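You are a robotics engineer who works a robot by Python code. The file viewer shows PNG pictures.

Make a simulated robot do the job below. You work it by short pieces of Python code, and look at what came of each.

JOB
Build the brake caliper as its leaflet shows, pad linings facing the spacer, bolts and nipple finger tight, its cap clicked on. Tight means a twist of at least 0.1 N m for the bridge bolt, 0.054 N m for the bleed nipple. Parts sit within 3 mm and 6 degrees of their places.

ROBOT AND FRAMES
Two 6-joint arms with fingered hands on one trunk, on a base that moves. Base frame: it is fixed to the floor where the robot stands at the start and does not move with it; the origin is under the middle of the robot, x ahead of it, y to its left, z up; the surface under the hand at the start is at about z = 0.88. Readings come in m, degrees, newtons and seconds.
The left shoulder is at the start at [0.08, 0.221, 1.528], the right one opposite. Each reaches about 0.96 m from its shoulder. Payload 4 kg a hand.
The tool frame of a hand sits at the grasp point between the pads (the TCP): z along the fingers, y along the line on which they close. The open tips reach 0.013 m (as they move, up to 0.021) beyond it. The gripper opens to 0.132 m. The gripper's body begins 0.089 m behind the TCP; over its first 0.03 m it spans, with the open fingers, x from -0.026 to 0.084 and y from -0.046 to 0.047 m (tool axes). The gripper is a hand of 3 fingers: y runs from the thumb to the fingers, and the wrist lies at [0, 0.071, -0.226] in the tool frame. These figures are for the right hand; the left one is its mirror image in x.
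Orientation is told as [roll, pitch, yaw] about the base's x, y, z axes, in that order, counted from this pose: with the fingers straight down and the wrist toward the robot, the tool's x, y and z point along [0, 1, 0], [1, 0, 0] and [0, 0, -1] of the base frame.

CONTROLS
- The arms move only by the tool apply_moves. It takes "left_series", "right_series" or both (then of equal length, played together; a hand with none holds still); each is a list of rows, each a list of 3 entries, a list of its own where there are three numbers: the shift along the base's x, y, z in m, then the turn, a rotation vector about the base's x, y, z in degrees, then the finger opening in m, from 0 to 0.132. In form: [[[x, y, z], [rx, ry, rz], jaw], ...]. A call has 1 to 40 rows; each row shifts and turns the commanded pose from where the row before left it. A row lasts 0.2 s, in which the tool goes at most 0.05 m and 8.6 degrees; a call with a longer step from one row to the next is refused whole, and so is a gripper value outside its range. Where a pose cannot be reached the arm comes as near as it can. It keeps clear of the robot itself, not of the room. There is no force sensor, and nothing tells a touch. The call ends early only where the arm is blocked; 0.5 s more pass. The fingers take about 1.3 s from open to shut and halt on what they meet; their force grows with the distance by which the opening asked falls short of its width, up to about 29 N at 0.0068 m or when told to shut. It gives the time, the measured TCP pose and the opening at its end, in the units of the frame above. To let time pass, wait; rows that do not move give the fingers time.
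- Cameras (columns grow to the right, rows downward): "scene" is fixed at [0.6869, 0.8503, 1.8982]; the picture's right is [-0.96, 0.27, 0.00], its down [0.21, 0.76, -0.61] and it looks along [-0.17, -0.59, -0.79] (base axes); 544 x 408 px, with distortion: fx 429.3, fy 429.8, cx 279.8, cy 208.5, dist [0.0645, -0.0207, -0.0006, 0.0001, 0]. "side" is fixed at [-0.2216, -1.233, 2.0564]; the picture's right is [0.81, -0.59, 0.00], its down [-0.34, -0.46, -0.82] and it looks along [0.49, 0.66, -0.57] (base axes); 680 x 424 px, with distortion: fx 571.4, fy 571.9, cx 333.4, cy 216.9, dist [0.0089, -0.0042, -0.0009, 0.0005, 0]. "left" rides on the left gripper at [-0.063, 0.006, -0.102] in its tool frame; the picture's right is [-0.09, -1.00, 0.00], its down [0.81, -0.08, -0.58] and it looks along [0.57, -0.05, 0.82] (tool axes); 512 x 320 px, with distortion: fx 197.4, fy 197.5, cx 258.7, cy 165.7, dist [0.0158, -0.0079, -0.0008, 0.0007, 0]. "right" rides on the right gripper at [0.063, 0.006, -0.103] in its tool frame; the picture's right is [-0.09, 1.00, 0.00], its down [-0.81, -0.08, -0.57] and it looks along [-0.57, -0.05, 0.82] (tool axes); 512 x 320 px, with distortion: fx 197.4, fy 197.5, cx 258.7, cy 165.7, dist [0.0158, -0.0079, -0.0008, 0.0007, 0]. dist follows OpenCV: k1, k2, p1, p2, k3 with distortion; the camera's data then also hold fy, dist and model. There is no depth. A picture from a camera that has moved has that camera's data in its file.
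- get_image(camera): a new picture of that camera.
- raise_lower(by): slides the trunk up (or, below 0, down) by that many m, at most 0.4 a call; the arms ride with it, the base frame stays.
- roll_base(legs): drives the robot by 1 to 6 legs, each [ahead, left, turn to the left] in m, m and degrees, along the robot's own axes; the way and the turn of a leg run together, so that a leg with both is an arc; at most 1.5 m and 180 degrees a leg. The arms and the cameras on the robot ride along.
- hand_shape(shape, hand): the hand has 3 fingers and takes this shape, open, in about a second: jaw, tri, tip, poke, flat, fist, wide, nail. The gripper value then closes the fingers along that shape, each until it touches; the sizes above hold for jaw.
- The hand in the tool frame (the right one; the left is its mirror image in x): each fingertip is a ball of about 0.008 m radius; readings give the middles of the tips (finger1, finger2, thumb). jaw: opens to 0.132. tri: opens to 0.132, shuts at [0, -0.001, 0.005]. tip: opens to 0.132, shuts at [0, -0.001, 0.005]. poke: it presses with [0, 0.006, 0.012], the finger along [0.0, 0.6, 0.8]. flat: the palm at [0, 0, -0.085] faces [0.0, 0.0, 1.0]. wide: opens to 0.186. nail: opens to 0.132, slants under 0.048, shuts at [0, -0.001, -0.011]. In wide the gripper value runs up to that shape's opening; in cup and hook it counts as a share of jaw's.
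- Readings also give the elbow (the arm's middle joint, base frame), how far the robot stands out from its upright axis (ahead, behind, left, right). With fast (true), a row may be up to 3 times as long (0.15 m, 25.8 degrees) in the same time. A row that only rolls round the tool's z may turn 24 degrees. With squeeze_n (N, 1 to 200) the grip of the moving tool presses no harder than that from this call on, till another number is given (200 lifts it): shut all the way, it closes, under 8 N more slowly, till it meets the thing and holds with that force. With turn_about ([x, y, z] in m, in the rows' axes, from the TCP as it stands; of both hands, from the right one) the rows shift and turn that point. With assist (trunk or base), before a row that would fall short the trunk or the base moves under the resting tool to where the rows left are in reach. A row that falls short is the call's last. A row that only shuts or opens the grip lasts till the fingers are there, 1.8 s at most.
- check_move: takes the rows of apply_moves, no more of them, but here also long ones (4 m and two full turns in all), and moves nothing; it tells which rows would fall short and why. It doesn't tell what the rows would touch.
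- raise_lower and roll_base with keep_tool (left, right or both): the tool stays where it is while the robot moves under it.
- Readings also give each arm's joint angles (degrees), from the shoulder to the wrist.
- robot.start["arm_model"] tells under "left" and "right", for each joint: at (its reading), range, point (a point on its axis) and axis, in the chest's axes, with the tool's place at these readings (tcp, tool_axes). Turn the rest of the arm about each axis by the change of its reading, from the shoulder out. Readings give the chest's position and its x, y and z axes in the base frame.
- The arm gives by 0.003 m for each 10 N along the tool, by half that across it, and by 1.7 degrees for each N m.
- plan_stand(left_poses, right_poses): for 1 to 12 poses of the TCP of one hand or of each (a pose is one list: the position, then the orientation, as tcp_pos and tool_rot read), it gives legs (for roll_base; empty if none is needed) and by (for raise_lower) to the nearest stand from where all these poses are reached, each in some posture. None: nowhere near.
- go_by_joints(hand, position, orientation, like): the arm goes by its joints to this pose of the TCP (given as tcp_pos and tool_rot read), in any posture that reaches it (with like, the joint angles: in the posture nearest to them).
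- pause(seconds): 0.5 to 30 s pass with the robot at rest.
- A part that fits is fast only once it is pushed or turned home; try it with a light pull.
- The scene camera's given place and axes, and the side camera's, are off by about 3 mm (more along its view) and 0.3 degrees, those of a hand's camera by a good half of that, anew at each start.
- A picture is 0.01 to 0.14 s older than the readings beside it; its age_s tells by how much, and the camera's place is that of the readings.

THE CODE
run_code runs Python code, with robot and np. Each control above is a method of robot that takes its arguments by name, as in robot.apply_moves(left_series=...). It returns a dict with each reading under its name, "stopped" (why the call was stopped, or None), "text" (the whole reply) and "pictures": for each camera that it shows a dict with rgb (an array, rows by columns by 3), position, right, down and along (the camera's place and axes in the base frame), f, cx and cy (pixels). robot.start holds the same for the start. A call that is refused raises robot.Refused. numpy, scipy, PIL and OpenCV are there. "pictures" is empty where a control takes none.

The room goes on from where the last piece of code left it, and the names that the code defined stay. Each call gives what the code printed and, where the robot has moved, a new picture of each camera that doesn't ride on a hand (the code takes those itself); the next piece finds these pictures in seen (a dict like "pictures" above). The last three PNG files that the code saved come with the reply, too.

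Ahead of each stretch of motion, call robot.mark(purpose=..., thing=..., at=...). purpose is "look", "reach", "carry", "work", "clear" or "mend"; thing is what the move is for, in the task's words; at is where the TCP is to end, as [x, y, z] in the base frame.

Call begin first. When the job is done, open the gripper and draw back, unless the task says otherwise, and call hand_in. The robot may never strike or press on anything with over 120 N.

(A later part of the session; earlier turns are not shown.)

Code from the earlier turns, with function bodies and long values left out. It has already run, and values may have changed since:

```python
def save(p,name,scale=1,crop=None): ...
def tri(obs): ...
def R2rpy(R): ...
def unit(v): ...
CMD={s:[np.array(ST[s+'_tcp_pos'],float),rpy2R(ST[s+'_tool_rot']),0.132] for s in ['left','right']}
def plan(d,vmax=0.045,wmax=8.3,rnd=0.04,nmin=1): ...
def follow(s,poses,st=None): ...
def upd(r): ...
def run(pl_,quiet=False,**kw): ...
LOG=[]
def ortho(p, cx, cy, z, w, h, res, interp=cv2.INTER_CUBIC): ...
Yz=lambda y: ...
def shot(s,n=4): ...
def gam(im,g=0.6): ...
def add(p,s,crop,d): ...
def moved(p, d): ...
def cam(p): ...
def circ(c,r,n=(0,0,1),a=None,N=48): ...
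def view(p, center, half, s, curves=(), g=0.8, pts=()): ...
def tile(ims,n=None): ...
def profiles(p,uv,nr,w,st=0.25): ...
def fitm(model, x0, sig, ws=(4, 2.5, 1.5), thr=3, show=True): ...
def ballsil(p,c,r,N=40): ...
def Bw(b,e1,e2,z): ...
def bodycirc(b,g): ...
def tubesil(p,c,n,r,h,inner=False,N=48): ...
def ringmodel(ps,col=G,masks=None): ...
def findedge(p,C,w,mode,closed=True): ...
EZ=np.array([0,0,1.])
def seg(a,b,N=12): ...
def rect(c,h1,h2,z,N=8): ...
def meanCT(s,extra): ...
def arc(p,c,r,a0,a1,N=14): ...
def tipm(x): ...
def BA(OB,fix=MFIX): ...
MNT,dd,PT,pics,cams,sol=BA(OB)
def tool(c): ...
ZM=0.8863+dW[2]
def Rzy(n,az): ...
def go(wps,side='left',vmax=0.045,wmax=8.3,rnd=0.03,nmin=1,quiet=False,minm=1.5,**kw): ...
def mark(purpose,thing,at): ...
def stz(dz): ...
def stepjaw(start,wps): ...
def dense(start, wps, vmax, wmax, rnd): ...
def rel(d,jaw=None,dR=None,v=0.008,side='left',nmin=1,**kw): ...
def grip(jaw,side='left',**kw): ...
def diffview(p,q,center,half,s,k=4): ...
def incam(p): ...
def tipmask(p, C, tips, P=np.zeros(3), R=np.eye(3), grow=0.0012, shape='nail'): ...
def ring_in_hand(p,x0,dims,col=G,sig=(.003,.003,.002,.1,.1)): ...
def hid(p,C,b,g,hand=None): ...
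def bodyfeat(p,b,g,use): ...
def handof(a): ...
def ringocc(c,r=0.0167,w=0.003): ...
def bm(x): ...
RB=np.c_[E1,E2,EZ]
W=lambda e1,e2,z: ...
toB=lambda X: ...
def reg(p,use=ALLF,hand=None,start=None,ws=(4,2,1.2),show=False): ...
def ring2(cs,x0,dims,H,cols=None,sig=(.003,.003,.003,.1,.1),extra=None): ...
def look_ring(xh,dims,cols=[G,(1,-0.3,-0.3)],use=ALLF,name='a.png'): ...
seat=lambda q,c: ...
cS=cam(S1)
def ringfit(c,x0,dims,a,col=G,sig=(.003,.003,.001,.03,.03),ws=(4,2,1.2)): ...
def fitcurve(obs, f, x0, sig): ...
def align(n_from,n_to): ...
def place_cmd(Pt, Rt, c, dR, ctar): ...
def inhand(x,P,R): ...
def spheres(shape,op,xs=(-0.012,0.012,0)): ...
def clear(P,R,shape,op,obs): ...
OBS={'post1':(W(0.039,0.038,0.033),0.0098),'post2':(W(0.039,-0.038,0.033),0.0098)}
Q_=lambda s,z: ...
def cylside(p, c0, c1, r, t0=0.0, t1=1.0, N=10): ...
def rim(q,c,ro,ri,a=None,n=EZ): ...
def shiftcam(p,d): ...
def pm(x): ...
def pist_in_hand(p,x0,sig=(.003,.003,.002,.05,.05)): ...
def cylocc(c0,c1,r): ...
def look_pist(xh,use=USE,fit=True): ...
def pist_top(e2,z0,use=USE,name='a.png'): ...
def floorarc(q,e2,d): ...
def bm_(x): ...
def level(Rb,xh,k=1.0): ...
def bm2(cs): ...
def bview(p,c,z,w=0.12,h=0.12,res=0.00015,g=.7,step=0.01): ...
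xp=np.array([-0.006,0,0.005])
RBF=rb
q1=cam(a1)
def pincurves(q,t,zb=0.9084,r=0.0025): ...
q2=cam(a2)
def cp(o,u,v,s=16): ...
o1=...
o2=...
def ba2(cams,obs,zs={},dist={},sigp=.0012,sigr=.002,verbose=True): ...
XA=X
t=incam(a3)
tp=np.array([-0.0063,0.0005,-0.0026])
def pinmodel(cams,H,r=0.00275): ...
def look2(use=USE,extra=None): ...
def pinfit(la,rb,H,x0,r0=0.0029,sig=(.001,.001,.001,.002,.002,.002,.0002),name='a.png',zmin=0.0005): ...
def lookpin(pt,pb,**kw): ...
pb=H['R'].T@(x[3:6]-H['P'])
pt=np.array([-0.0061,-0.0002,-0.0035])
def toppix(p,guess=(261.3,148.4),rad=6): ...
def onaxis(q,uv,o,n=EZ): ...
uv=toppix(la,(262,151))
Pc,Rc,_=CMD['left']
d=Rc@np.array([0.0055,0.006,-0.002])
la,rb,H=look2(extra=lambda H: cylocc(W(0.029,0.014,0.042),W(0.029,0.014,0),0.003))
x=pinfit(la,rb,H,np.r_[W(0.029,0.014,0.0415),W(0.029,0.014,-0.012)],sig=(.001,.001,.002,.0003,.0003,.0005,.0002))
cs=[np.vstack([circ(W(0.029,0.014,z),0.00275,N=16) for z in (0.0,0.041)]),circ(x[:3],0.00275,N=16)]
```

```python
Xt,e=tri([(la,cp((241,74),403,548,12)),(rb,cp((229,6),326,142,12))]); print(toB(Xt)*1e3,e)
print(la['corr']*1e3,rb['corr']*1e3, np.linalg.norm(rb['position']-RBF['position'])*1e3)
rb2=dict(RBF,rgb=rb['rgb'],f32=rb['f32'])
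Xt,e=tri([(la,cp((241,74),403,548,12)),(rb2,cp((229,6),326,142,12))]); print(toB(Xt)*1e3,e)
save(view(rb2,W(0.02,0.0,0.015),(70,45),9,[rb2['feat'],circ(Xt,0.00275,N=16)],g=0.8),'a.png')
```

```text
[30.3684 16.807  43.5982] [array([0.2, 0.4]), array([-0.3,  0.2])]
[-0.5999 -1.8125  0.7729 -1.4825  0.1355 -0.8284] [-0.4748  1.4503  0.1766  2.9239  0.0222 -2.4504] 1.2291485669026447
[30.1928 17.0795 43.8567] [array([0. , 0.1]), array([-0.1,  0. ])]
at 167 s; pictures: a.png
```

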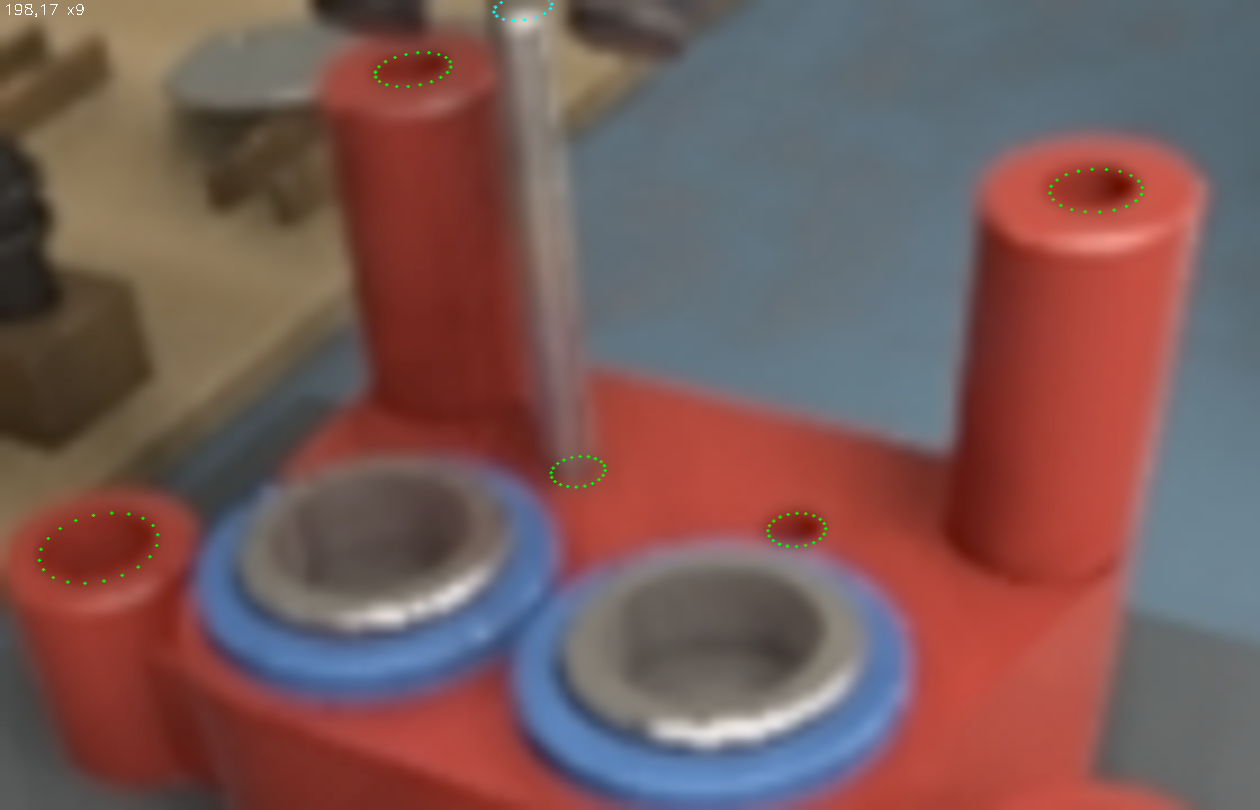

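```python
OFF=np.array([0.0015,-0.0014,-0.0017])
Pc,Rc,_=CMD['left']; Rg=Yz(-135); Pg=PT['pin2']-Rg@np.array([-0.0063,0.0005,-0.0012])+OFF
mark('reach','steel pin',Pg)
go([(Pc+[0,0.01,0.012],Rc,0.022),(Pg+[0,-0.05,0.05],Rg,0.022),(Pg+EZ*0.028,Rg,0.022,0.02),(Pg,Rg,0.022,0.01)],rnd=0.02)
a7=shot('left',8); q7=cam(a7); save(a7,'a.png',3)
ks=['pin2','sp1','sp2','brc1','brm1','st2','rail','nip']
ims=[view(q7,XA[k],10,16,[XA[k][None]],g=0.6) for k in ks]
save(tile(ims,4),'b.png')
for yaw in (-175,-170,-165,-160):
    for z in (0.036,0.040):
        R=Yz(yaw); P=W(0.029,-0.014,z)-R@xp; ob=dict(OBS); ob['pin1']=(W(0.030,0.017,0.044),0.003); print(yaw,z,clear(P,R,'jaw',0.0,ob),clear(P,R,'jaw',0.014,ob))
```

```text
left pos [0.6084 0.3184 0.9409] rot [0.3, -0.1, -135.0] err mm [-2.1  2.4  2.4] deg [-0.3 -0.1  0. ] open 0.0216 q [6.5, 9.1, 0.0, 107.5, -23.5, -83.7, -145.7] t 170.1
-175 0.036 {'post1': 31.1, 'post2': -0.3, 'pin1': 15.0} {'post1': 33.7, 'post2': 0.1, 'pin1': 17.7}
-175 0.04 {'post1': 31.7, 'post2': 2.1, 'pin1': 15.0} {'post1': 34.2, 'post2': 2.4, 'pin1': 17.7}
-170 0.036 {'post1': 32.0, 'post2': 0.4, 'pin1': 15.8} {'post1': 35.1, 'post2': 1.5, 'pin1': 19.1}
-170 0.04 {'post1': 32.5, 'post2': 2.7, 'pin1': 15.8} {'post1': 35.6, 'post2': 3.5, 'pin1': 19.1}
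-165 0.036 {'post1': 32.8, 'post2': -0.5, 'pin1': 16.7} {'post1': 36.5, 'post2': 2.8, 'pin1': 20.5}
-165 0.04 {'post1': 33.3, 'post2': 1.8, 'pin1': 16.7} {'post1': 36.9, 'post2': 4.7, 'pin1': 20.5}
-160 0.036 {'post1': 33.7, 'post2': -2.0, 'pin1': 17.6} {'post1': 36.5, 'post2': 3.9, 'pin1': 21.8}
-160 0.04 {'post1': 34.2, 'post2': 0.7, 'pin1': 17.6} {'post1': 37.0, 'post2': 5.5, 'pin1': 21.8}
at 170 s; pictures: scene, side, a.png, b.png
```

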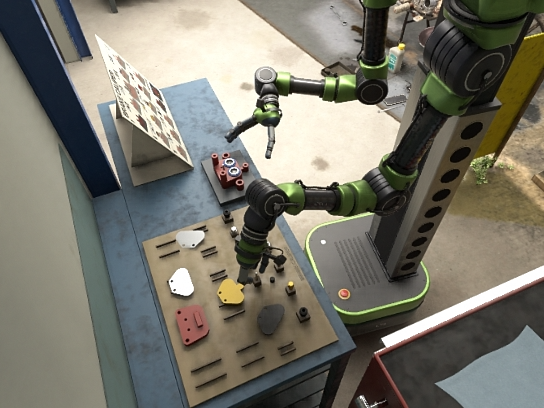

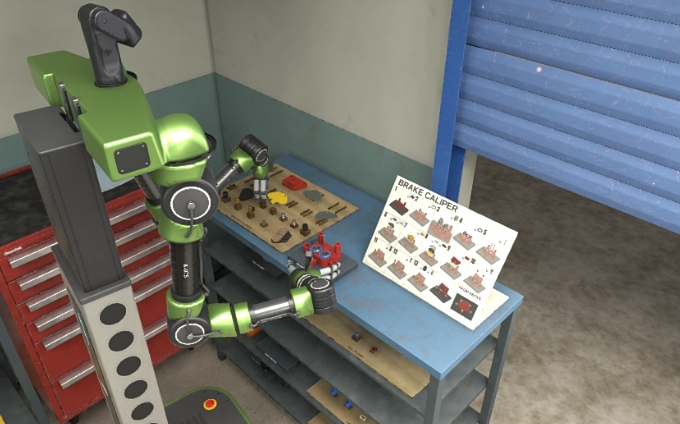

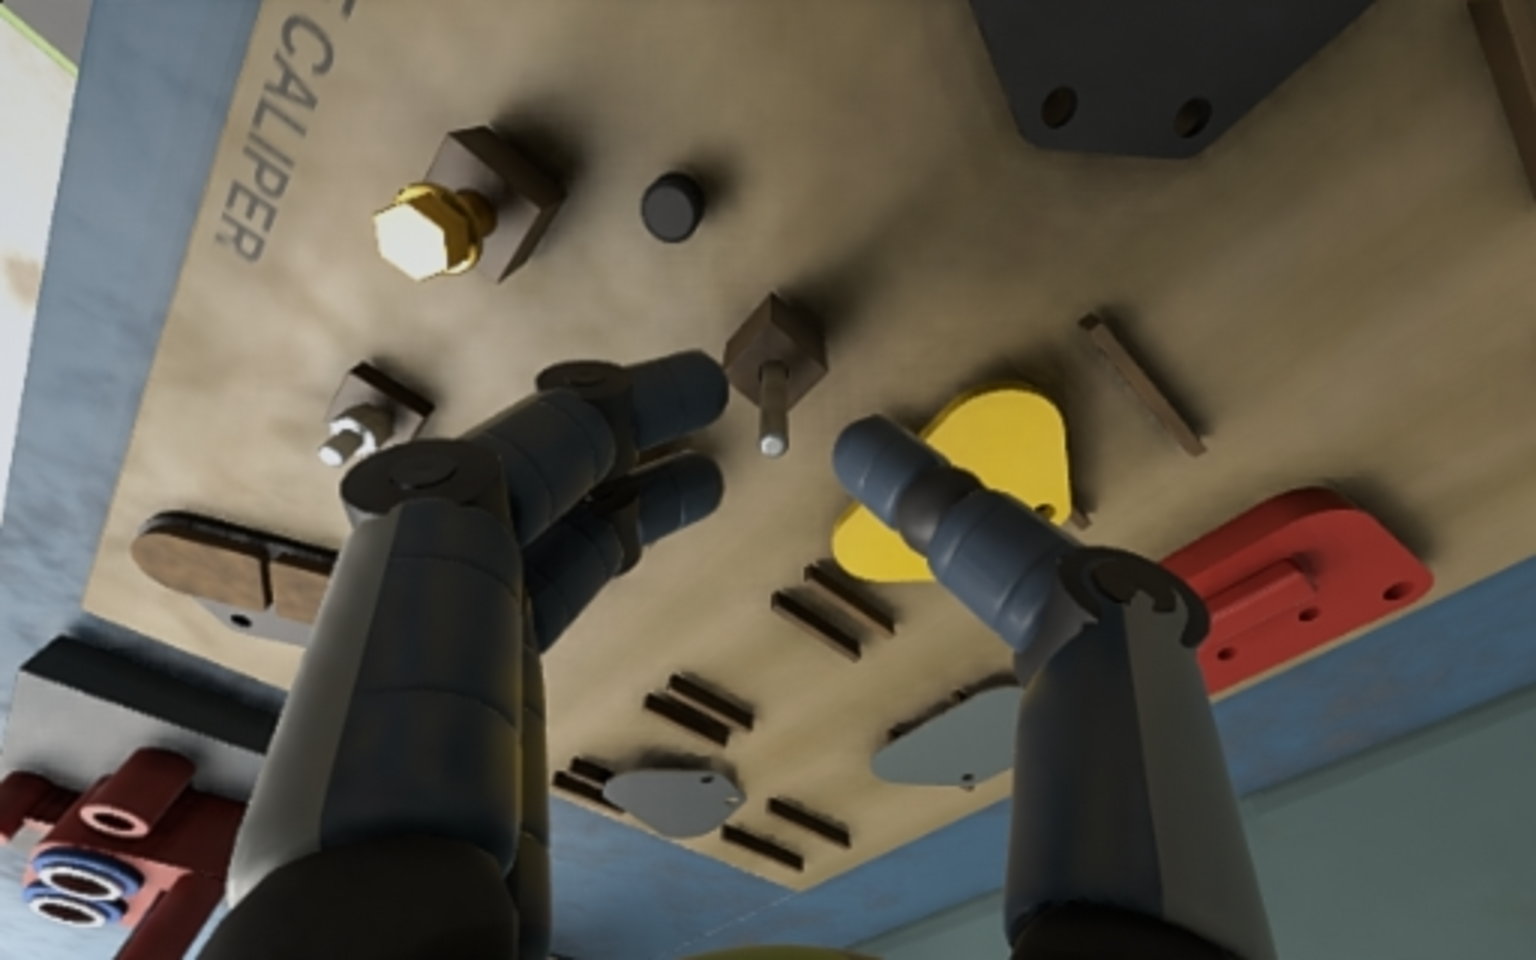

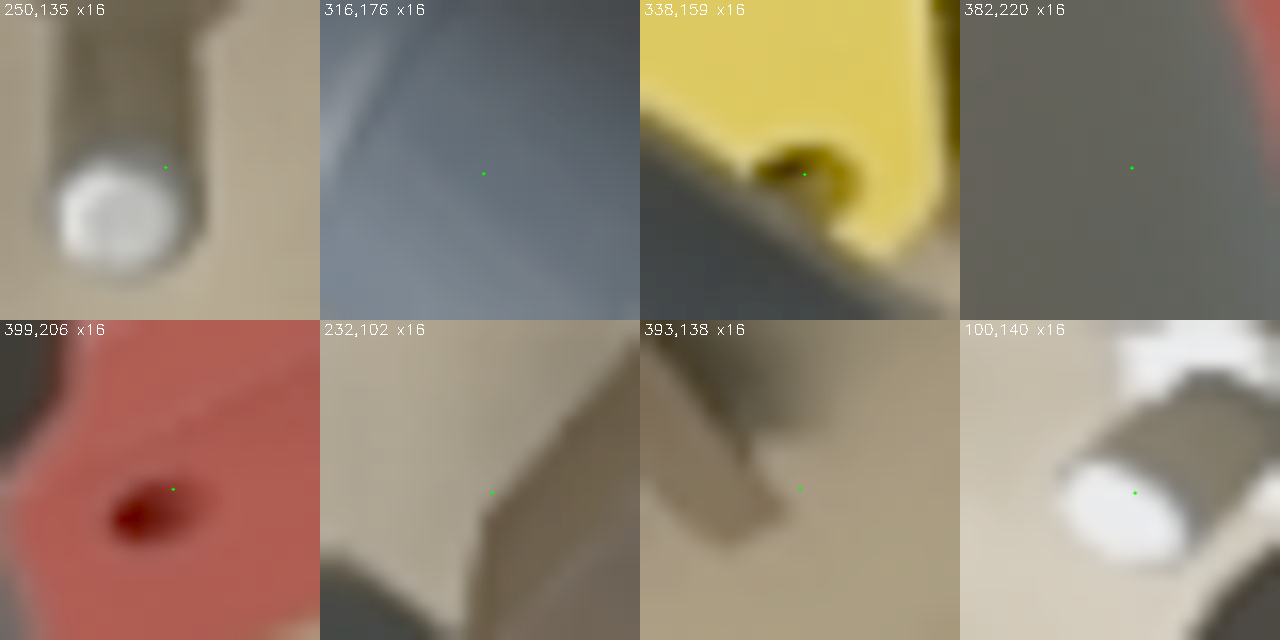

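```python
o7={'pin2':cp((250,135),123,215),'brm1':cp((399,206),163,192),'st2':cp((232,102),165,193),'rail':cp((393,138),149,197),'nip':cp((100,140),162,190),'sp2':cp((338,159),166,186)}
cs_,X=ba2([q1,q2,q7],[o1,o2,o7],zs={'st1':(ZM,.0004),'st2':(ZM,.0004),'rail':(ZM+.008,.0005),'brc1':(ZM+.012,.0005),'brm1':(ZM+.012,.0005)},dist={('sp1','sp2'):(.028,.0002),('brc1','brm1'):(.026,.0002)})
Pt,Rt=tool(cs_[2]); pt=Rt.T@(X['pin2']-Pt); print(X['pin2'],X['pin1'],'tool',Pt,'pin top in tool',pt*1e3,a7['tips'])
P2,R2=tool(cs_[1]); print(R2.T@(X['pin1']-P2)*1e3)
```

```text
cam corr [array([-0.2,  0.5,  0. , -0.2, -1.5,  0.1]), array([-0.2, -0.1,  0.3, -0.1,  1.9,  1.4]), array([ 0.5, -0.7,  0.1,  0.6, -0.3, -1.8])] rms 0.3967685762430339
[0.6035 0.3207 0.9434] [0.6122 0.2638 0.9422] tool [0.6088 0.318  0.9405] pin top in tool [-5.5672  1.8669 -3.002 ] [[-0.0122, 0.0185, 0.0052], [0.0123, 0.019, 0.0052], [-0.0006, -0.0204, 0.0044]]
[-6.5781  1.4741 -0.5967]
at 170 s; pictures: none, as the robot has not moved
```

```python
rel(Rt@np.array([0.0002,0.0013,-0.0005]),v=0.004)
grip(0,squeeze_n=6)
a8=shot('left',8)
mark('carry','steel pin',W(0.029,-0.014,0.05))
rel([0,0,0.026],v=0.005)
a9=shot('left',8); print(a9['tips']); t8=incam(a8); t9=incam(a9)
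save(tile([view(tt,tp+[0,0,0.015],(35,40),11,[circ(tp,0.00275,N=16)]+cylside(t,tp,tp+[0,0,0.053],0.00275),g=0.6) for tt in (t8,t9)]),'a.png')
print(toppix(a8,(259,147)),toppix(a9,(259,147)))
```

```text
left pos [0.608  0.317  0.9394] rot [0.3, -0.1, -135.0] err mm [-1.7  2.1  0.3] deg [-0.3 -0.1  0. ] open 0.0216 q [6.3, 8.9, 0.0, 107.8, -23.6, -83.9, -145.6] t 171.0
opening 0.0 [[-0.0124, 0.0077, 0.0057], [0.012, 0.0049, 0.0044], [-0.0006, -0.0056, 0.0041]] [0.6082, 0.317, 0.9394] t 172.4
left pos [0.6085 0.3147 0.9664] rot [0.3, -0.1, -135.0] err mm [-1.2 -0.2  1.3] deg [-0.3 -0.1  0. ] open 0.0 q [6.1, 10.5, 0.0, 110.4, -23.6, -87.8, -147.1] t 174.4
[[-0.0124, 0.0077, 0.0057], [0.0121, 0.0043, 0.0032], [-0.0006, -0.0056, 0.0041]]
[256.411  147.8418  25.4651] [256.2551 147.395   25.9628]
at 174 s; pictures: scene, side, a.png
```

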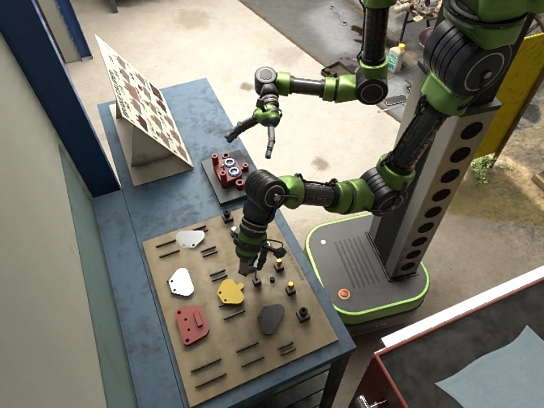

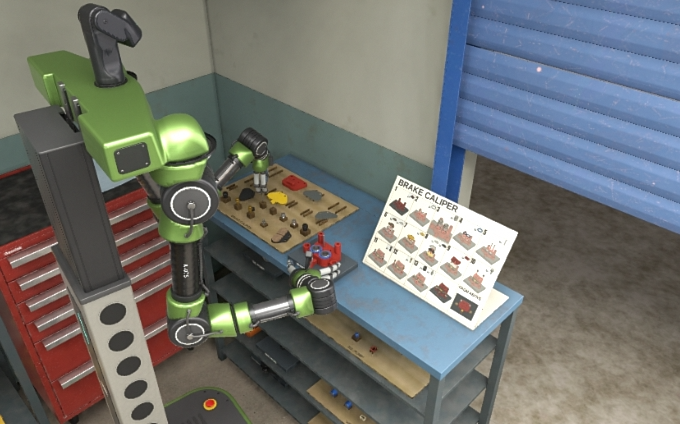

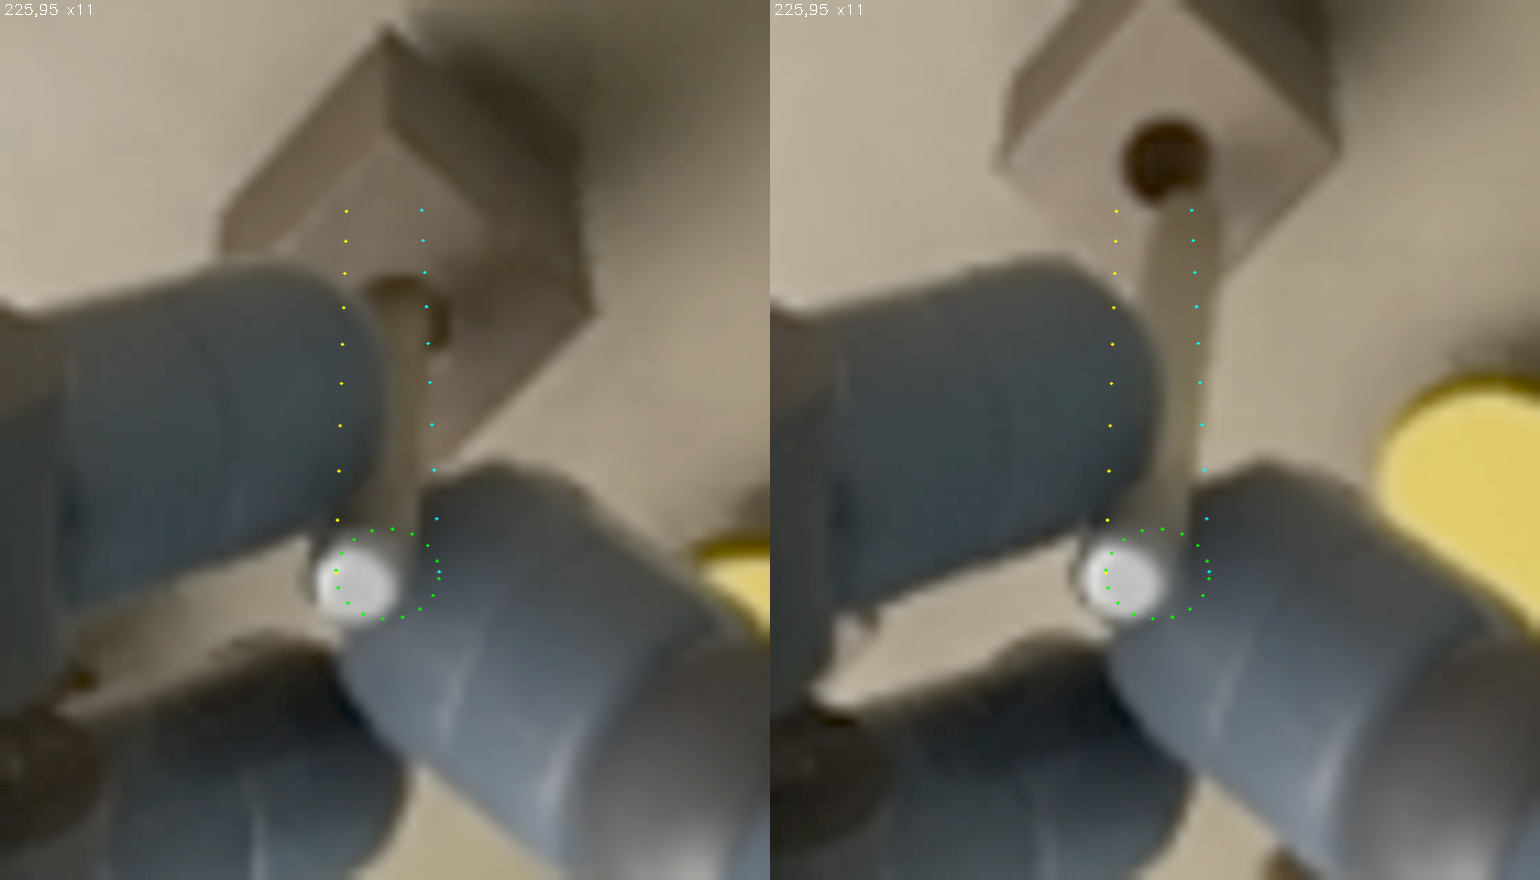

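```python
pt=np.array([-0.006,0.002,-0.0025]); pb=np.array([-0.0065,-0.001,0.051]); ax=unit(pb-pt)
Rp=align(Yz(-168)@ax,-EZ)@Yz(-168); Pp=W(0.029,-0.014,0.008)-Rp@pb+np.array([0.0025,0,-0.0013])
Pc,Rc,_=CMD['left']
wps=[(Pc+EZ*0.012,Rc,0,0.015),(Pc+[0,-0.06,0.065],Rc,0),(Pp+[-0.01,0.03,0.055],Rp,0),(Pp+EZ*0.04,Rp,0,0.025),(Pp,Rp,0,0.014)]
pp=plan({'left':wps},rnd=0.012,vmax=0.042); print(len(pp['left']),follow('left',pp['left'])[0]); print([np.round(toB(p[0]+p[1]@pb)*1e3) for p in pp['left'][-9:]])
assert follow('left',pp['left'])[0]>3
run(pp)
x,H,la,rb=lookpin(pt,pb)
```

```text
17 13.780095870527774
[array([ 39., 119.,  58.]), array([34., 81., 59.]), array([29., 43., 61.]), array([27., 10., 58.]), array([31., -9., 48.]), array([ 31., -14.,  34.]), array([ 31., -14.,  21.]), array([ 31., -14.,  11.]), array([ 31., -14.,   7.])]
left pos [ 0.6237 -0.0799  0.9893] rot [0.5, -3.2, -167.7] err mm [-0.5 -1.2  2. ] deg [ 0.  -0.   0.3] open 0.0 q [-36.2, 26.9, 0.0, 90.6, -26.5, -90.6, -137.9] t 178.3
[[-0.0119, 0.0079, 0.0053], [0.0121, 0.0043, 0.0032], [0.0003, -0.0069, 0.0033]]
n 95 median px 0.13 sd [0.0002 0.0005 0.0008 0.0002 0.0003 0.0003 0.0001]
top [ 29.3312 -13.797   63.6818] bottom [ 29.8395 -14.5263   7.7251] r 0.002802106262613921 L 0.055963843787931324 tilt deg [-0.5204  0.7466]
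in tool [-0.0062  0.0014 -0.0044] [-0.006  -0.002   0.0515]
at 178 s; pictures: scene, side, a.png
```

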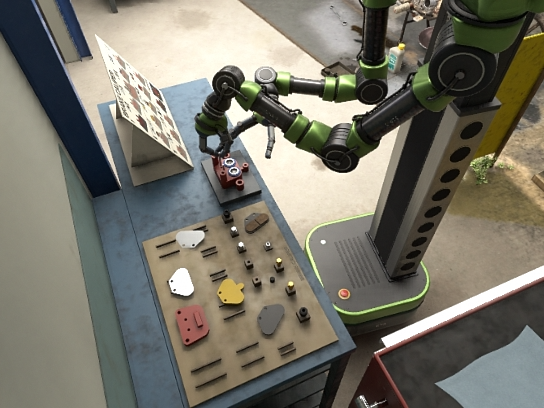

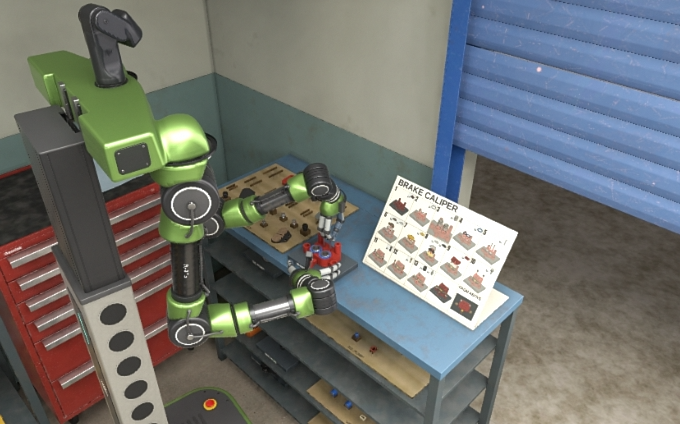

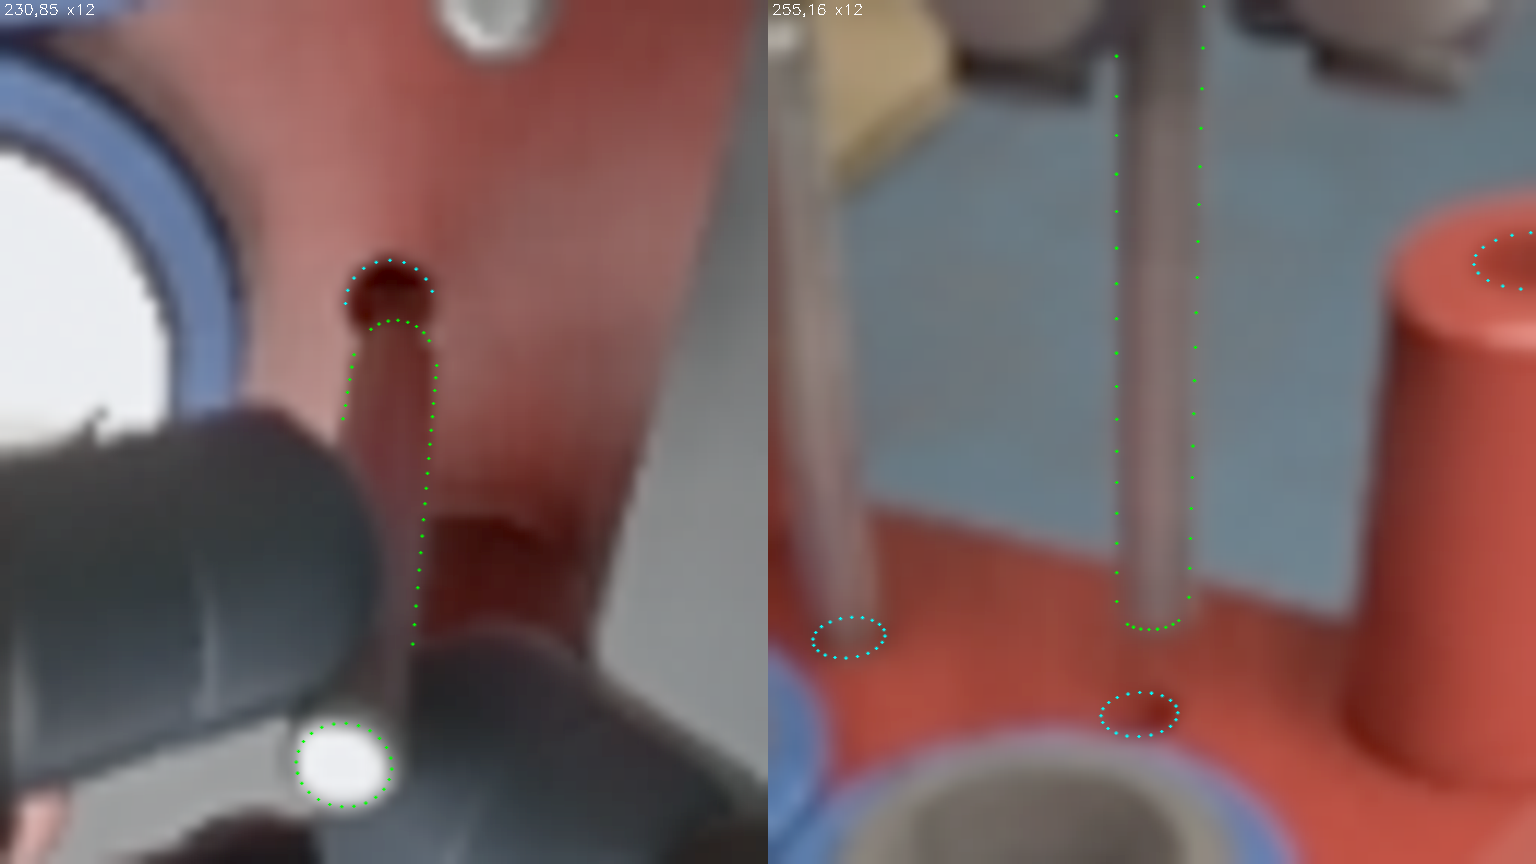

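```python
pt=H['R'].T@(x[:3]-H['P']); pb=H['R'].T@(x[3:6]-H['P'])
rel(W(0.029,-0.014,0.0015)-x[3:6],v=0.003)
USE2=('posth','pinh2','earh','nbh')
def lookpin(pt,pb,use=USE2,**kw):
    la,rb,H=look2(use,extra=lambda H: cylocc(H['P']+H['R']@pt,H['P']+H['R']@pb,0.003)); print(H['tips'])
    x=pinfit(la,rb,H,np.r_[H['P']+H['R']@pt,H['P']+H['R']@pb],**kw); return x,H,la,rb
x,H,la,rb=lookpin(pt,pb,sig=(.0005,.0005,.0005,.001,.001,.001,.0001))
```

```text
left pos [ 0.622  -0.0788  0.9836] rot [0.5, -3.2, -167.7] err mm [-1.3 -0.5  2.5] deg [ 0.  -0.   0.3] open 0.0 q [-36.2, 26.4, 0.0, 90.4, -26.5, -89.9, -137.5] t 179.4
[[-0.0119, 0.0079, 0.0053], [0.0121, 0.0043, 0.0032], [0.0003, -0.0069, 0.0033]]
n 93 median px 0.15 sd [0.0002 0.0004 0.0006 0.0002 0.0003 0.0003 0.0001]
top [ 27.9818 -13.4511  57.2944] bottom [ 28.5901 -14.2535   1.4154] r 0.0028581163078547182 L 0.05588806494149738 tilt deg [-0.6236  0.8226]
in tool [-0.0062  0.0014 -0.0044] [-0.0059 -0.0021  0.0514]
at 179 s; pictures: scene, side, a.png
```

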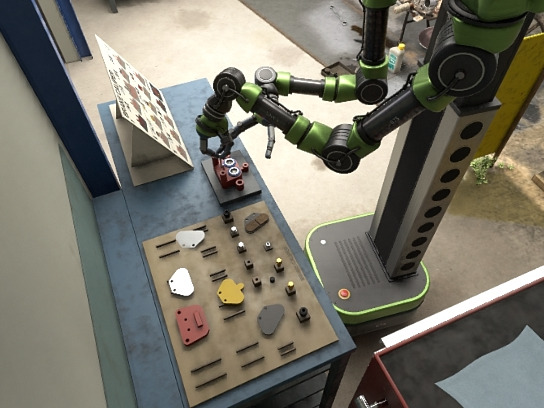

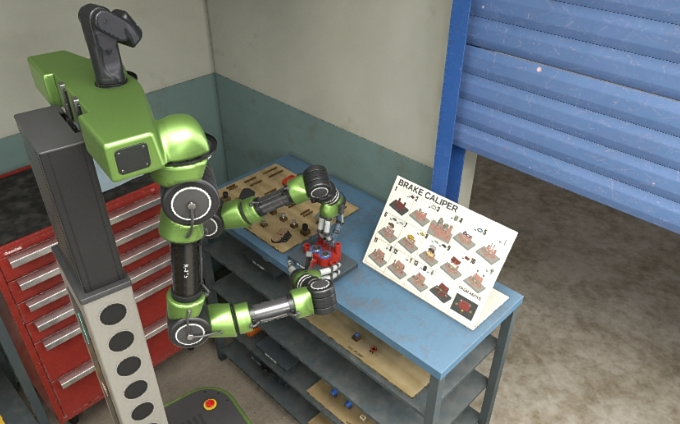

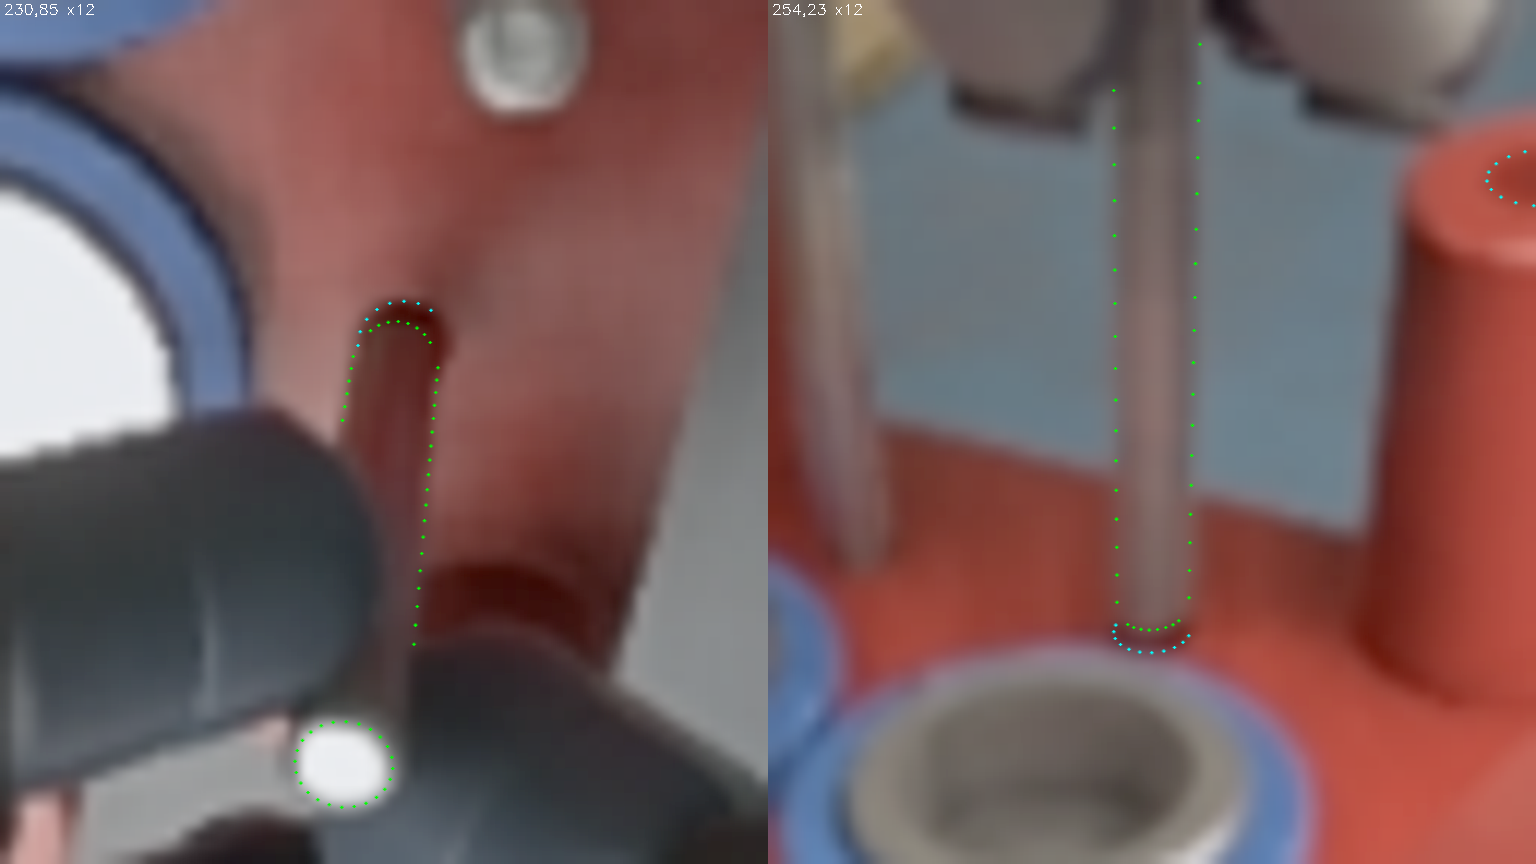

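```python
Pc,Rc,_=CMD['left']; d=RB@np.array([0.0006,0.0002,0]); d2=RB@np.array([0.0015,-0.0002,0])
mark('work','steel pin',Pc+d-EZ*0.012)
go([(Pc+d-EZ*0.0004,Rc,0,0.001),(Pc+d-EZ*0.004,Rc,0,0.002),(Pc+d2-EZ*0.012,Rc,0,0.003)],rnd=0.0002)
la,rb,H=look2(USE2,extra=lambda H: cylocc(H['P']+H['R']@pt,H['P']+H['R']@pb,0.003)); print(H['tips'],toB(H['P']+H['R']@pt)*1e3,toB(H['P']+H['R']@pb)*1e3,toppix(la,(258,148)),toppix(LOG[-4],(258,148)))
save(tile([view(q,W(0.029,-0.014,0.018),(36,36),12,[q['feat']],g=0.7) for q in (la,rb)]),'a.png')
```

```text
left pos [ 0.6221 -0.0773  0.9715] rot [0.6, -3.2, -167.7] err mm [-2.7  1.   2.4] deg [-0.1 -0.   0.3] open 0.0 q [-36.0, 26.0, 0.0, 88.9, -26.4, -88.2, -136.9] t 181.2
[[-0.0119, 0.0079, 0.0053], [0.0121, 0.0043, 0.0032], [0.0003, -0.0069, 0.0033]] [ 29.7697 -13.1867  45.7695] [ 30.2689 -13.9875 -10.1863] [258.1314 148.3919  35.8565] [257.9461 148.4041  35.7392]
at 181 s; pictures: scene, side, a.png
```

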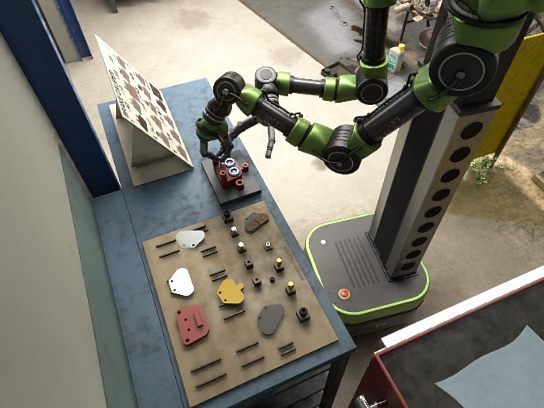

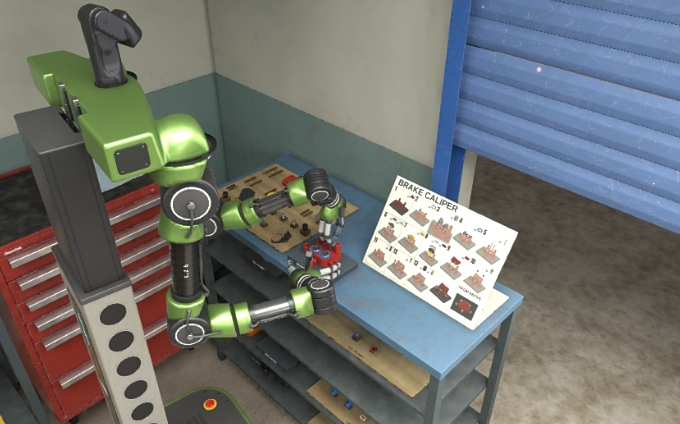

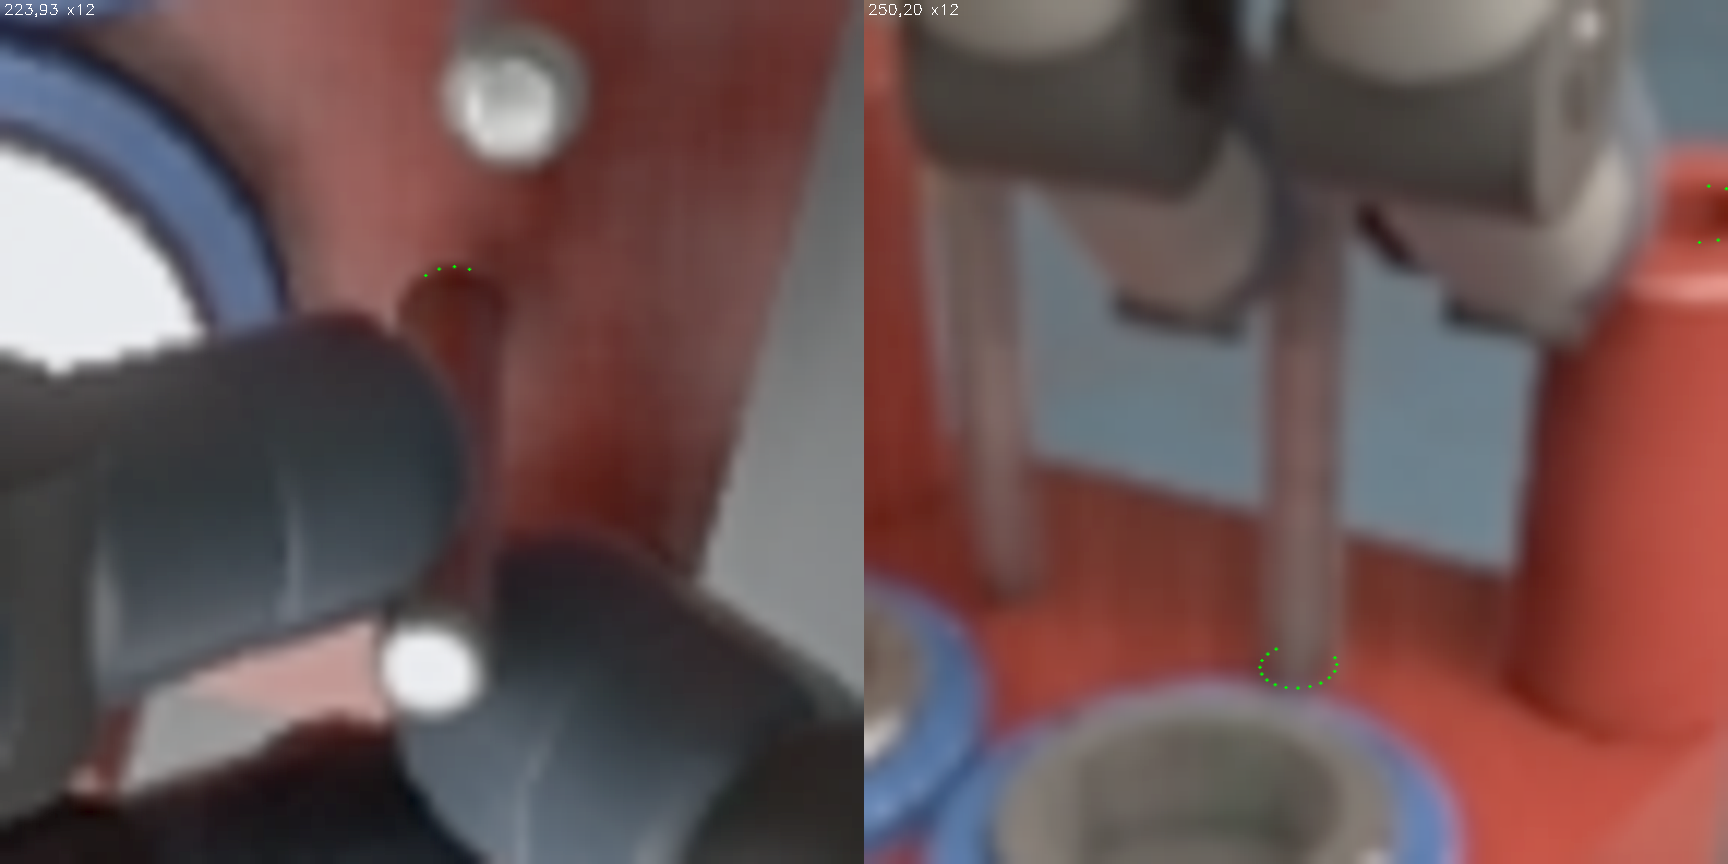

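```python
rel(RB@np.array([0.0003,0.0017,-0.0028]),v=0.0015)
a=shot('left',4); print(toppix(a,(258,148)))
Pc,Rc,_=CMD['left']; mark('clear','steel pin',Pc+EZ*0.035)
grip(0.016)
rel([0,0,0.032],v=0.012)
USE3=('posth','earh','nbh')
def pinocc(H): return np.vstack([cylocc(W(0.029,s*0.014,0.044),W(0.029,s*0.014,0),0.004) for s in (1,-1)])
```

```text
left pos [ 0.6227 -0.0758  0.9687] rot [0.6, -3.2, -167.7] err mm [-2.2  0.8  2.4] deg [-0.1 -0.   0.3] open 0.0 q [-35.9, 25.5, 0.0, 89.2, -26.4, -88.0, -136.9] t 182.2
[258.1199 148.5579  36.1047]
opening 0.0157 [[-0.012, 0.0151, 0.0052], [0.0122, 0.0152, 0.0051], [-0.0003, -0.018, 0.0041]] [0.6217, -0.0757, 0.9681] t 183.4
left pos [ 0.6217 -0.0764  1.0002] rot [0.5, -3.2, -167.7] err mm [-3.2  0.2  1.9] deg [ 0.  -0.   0.3] open 0.0145 q [-35.9, 27.3, 0.0, 91.8, -26.4, -91.9, -138.9] t 184.7
at 185 s; pictures: scene, side
```

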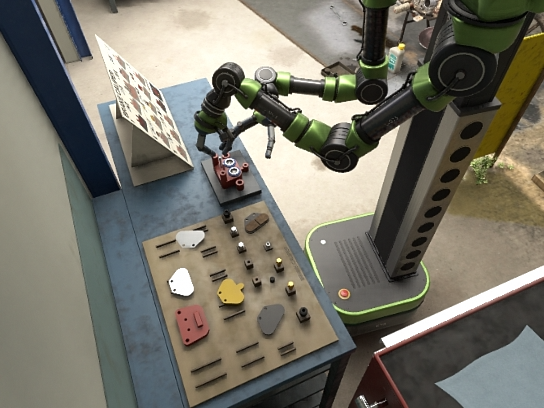

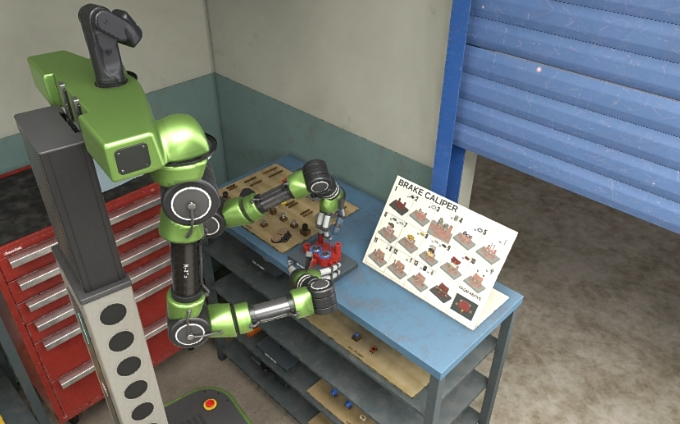

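```python
def both(*fs): return lambda p,C: np.all([f(p,C) for f in fs],0)
def pinocc(H=None): return both(*[cylocc(W(0.029,s*0.014,0.044),W(0.029,s*0.014,0),0.004) for s in (1,-1)])
la,rb,H=look2(USE3,extra=pinocc); rb2=dict(RBF,rgb=rb['rgb'],f32=rb['f32'])
cs=[np.vstack([circ(W(0.029,s*0.014,z),0.00275,N=16) for z in (0.0,0.0435) for s in (1,-1)])]
save(tile([view(la,W(0.029,0.0,0.03),(30,42),11,cs+[la['feat']],g=0.7),view(rb2,W(0.029,0.0,0.025),(42,42),11,cs+[rb2['feat']],g=0.7)]),'a.png')
```

```text
at 185 s; pictures: a.png
```

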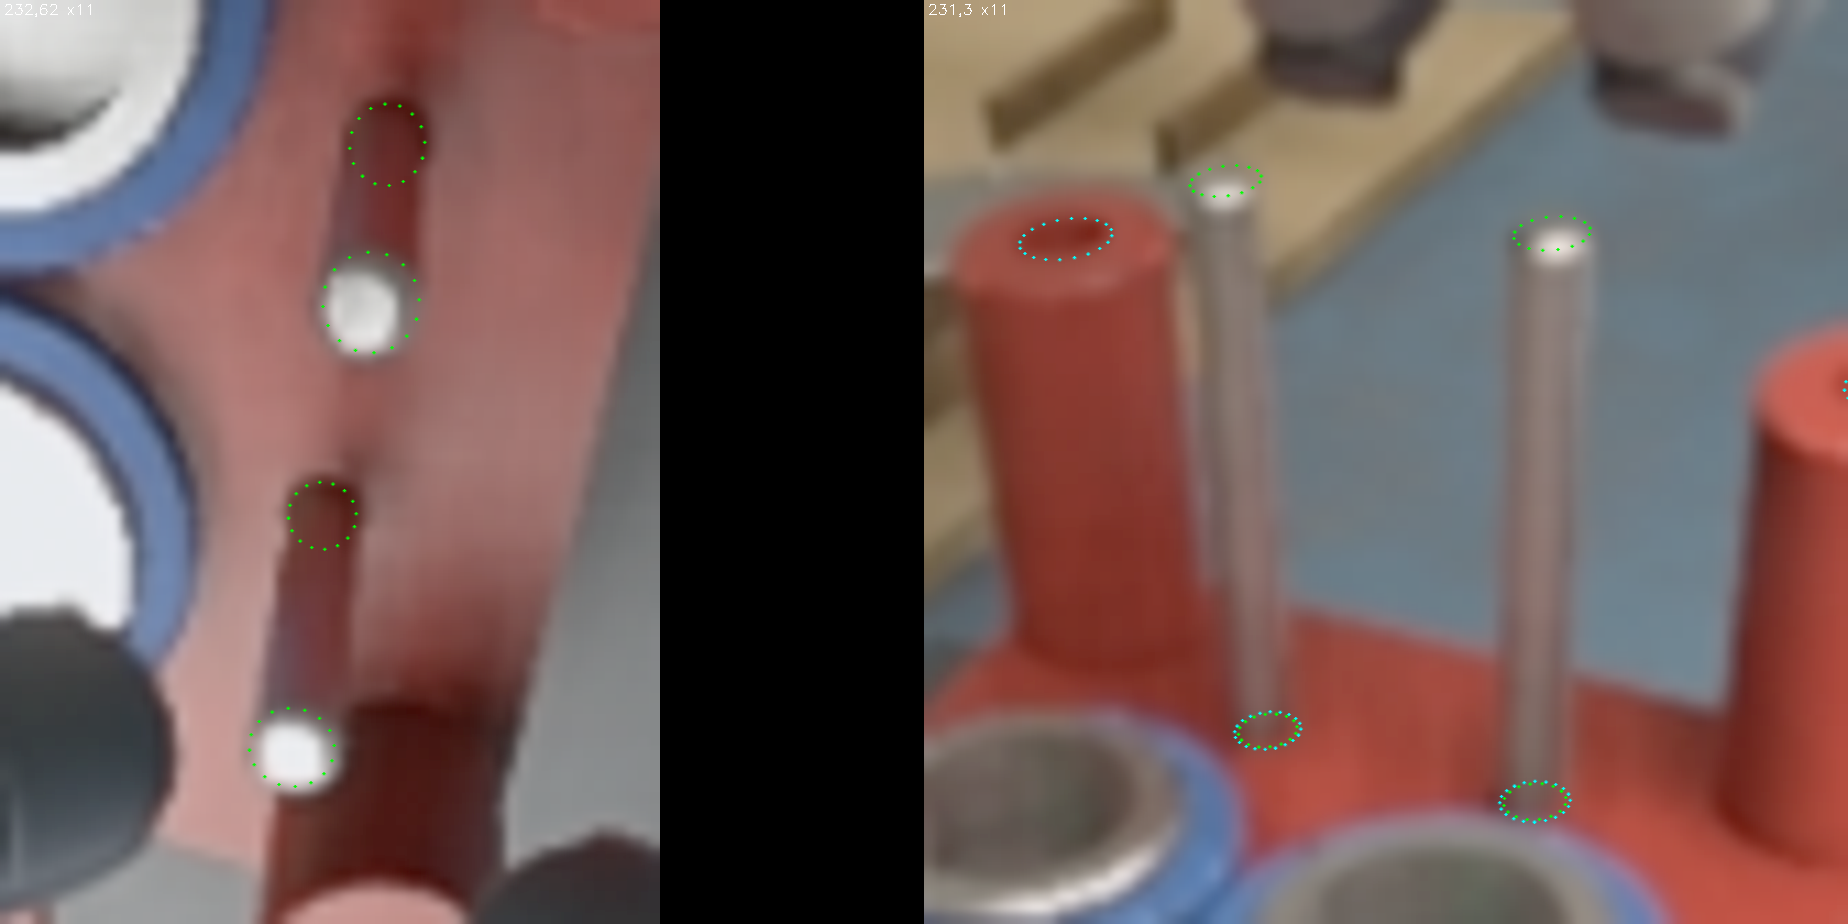

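```python
PTOP=0.0435
for p in LOG:
    if p['side']=='left' and p['tcp'][0][1]>0.05: print(p['i'],p['tcp'][0].round(3),np.round(R2rpy(p['tcp'][1])),p['shape'],round(p['open'],3))
```

```text
2 [0.607 0.236 1.117] [  -0.    0. -150.] nail 0.044
4 [0.664 0.236 1.117] [   0.    0. -150.] nail 0.044
6 [0.667 0.237 0.967] [  -0.    0. -150.] nail 0.044
8 [0.667 0.237 0.967] [  -0.    0. -150.] nail 0.044
9 [0.667 0.237 0.967] [  -0.    0. -150.] nail 0.044
10 [0.667 0.237 0.967] [  -0.    0. -150.] nail 0.044
11 [0.667 0.237 0.967] [  -0.    0. -150.] nail 0.044
12 [0.669 0.248 0.903] [   5.   13. -103.] nail 0.037
14 [0.644 0.243 0.898] [  0.   0. -74.] nail 0.037
15 [0.644 0.242 0.887] [  0.   0. -74.] nail 0.037
16 [0.644 0.243 0.886] [  0.   0. -74.] nail 0.023
17 [0.645 0.243 0.904] [  0.   0. -74.] nail 0.022
24 [0.782 0.478 0.945] [   0.    0. -120.] nail 0.038
25 [0.792 0.485 0.903] [ -11.   11. -128.] nail 0.035
26 [0.791 0.489 0.892] [ -12.   11. -128.] nail 0.035
27 [0.791 0.488 0.89 ] [ -12.   11. -128.] nail 0.0
28 [0.793 0.486 0.912] [ -12.   11. -128.] nail 0.0
29 [0.793 0.486 0.912] [ -12.   11. -128.] nail 0.0
46 [0.488 0.483 0.966] [   0.    0. -100.] jaw 0.132
48 [0.488 0.494 0.936] [   0.   -0. -103.] jaw 0.049
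49 [0.487 0.489 0.917] [   0.   -0. -103.] jaw 0.024
50 [0.487 0.49  0.956] [   0.    0. -103.] jaw 0.024
59 [0.528 0.505 0.938] [   0.    0. -112.] jaw 0.042
61 [0.531 0.504 0.917] [   0.    0. -112.] jaw 0.02
70 [0.715 0.466 0.908] [ -0.   0. -86.] nail 0.04
72 [0.717 0.465 0.886] [ -0.   0. -86.] nail 0.04
73 [0.717 0.465 0.905] [ -0.   0. -86.] nail 0.028
80 [0.84  0.197 0.926] [   0.   -0. -152.] nail 0.04
82 [0.843 0.195 0.898] [   0.    0. -173.] nail 0.04
83 [0.841 0.197 0.886] [   0.    0. -173.] nail 0.04
84 [0.841 0.198 0.906] [   0.    0. -173.] nail 0.028
93 [0.582 0.233 0.985] [   0.    0. -140.] jaw 0.13
95 [0.617 0.258 0.942] [   0.    0. -140.] jaw 0.022
96 [0.618 0.259 0.939] [   0.    0. -140.] jaw 0.0
97 [0.617 0.259 0.952] [   0.    0. -140.] jaw 0.0
98 [0.616 0.258 0.965] [   0.    0. -140.] jaw 0.0
100 [0.616 0.258 0.965] [   0.    0. -140.] jaw 0.0
115 [0.608 0.318 0.941] [   0.   -0. -135.] jaw 0.022
116 [0.608 0.317 0.939] [   0.   -0. -135.] jaw 0.0
117 [0.608 0.315 0.966] [   0.   -0. -135.] jaw 0.0
at 185 s; pictures: none, as the robot has not moved
```

```python
save(tile([gam(LOG[i]['rgb'],0.8) for i in (80,82,4,6)],2),'a.png',1.8)
ims=[]
for i in (80,82,4,6,93):
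    q=cam(LOG[i]); ims.append(gam(ortho(q,0.752,0.133,0.893,0.14,0.14,0.00025),0.8))
ims.append(gam(ortho(cS,0.752,0.133,0.893,0.14,0.14,0.00025),0.8))
save(tile(ims,3),'b.png')
```

```text
at 185 s; pictures: a.png, b.png
```

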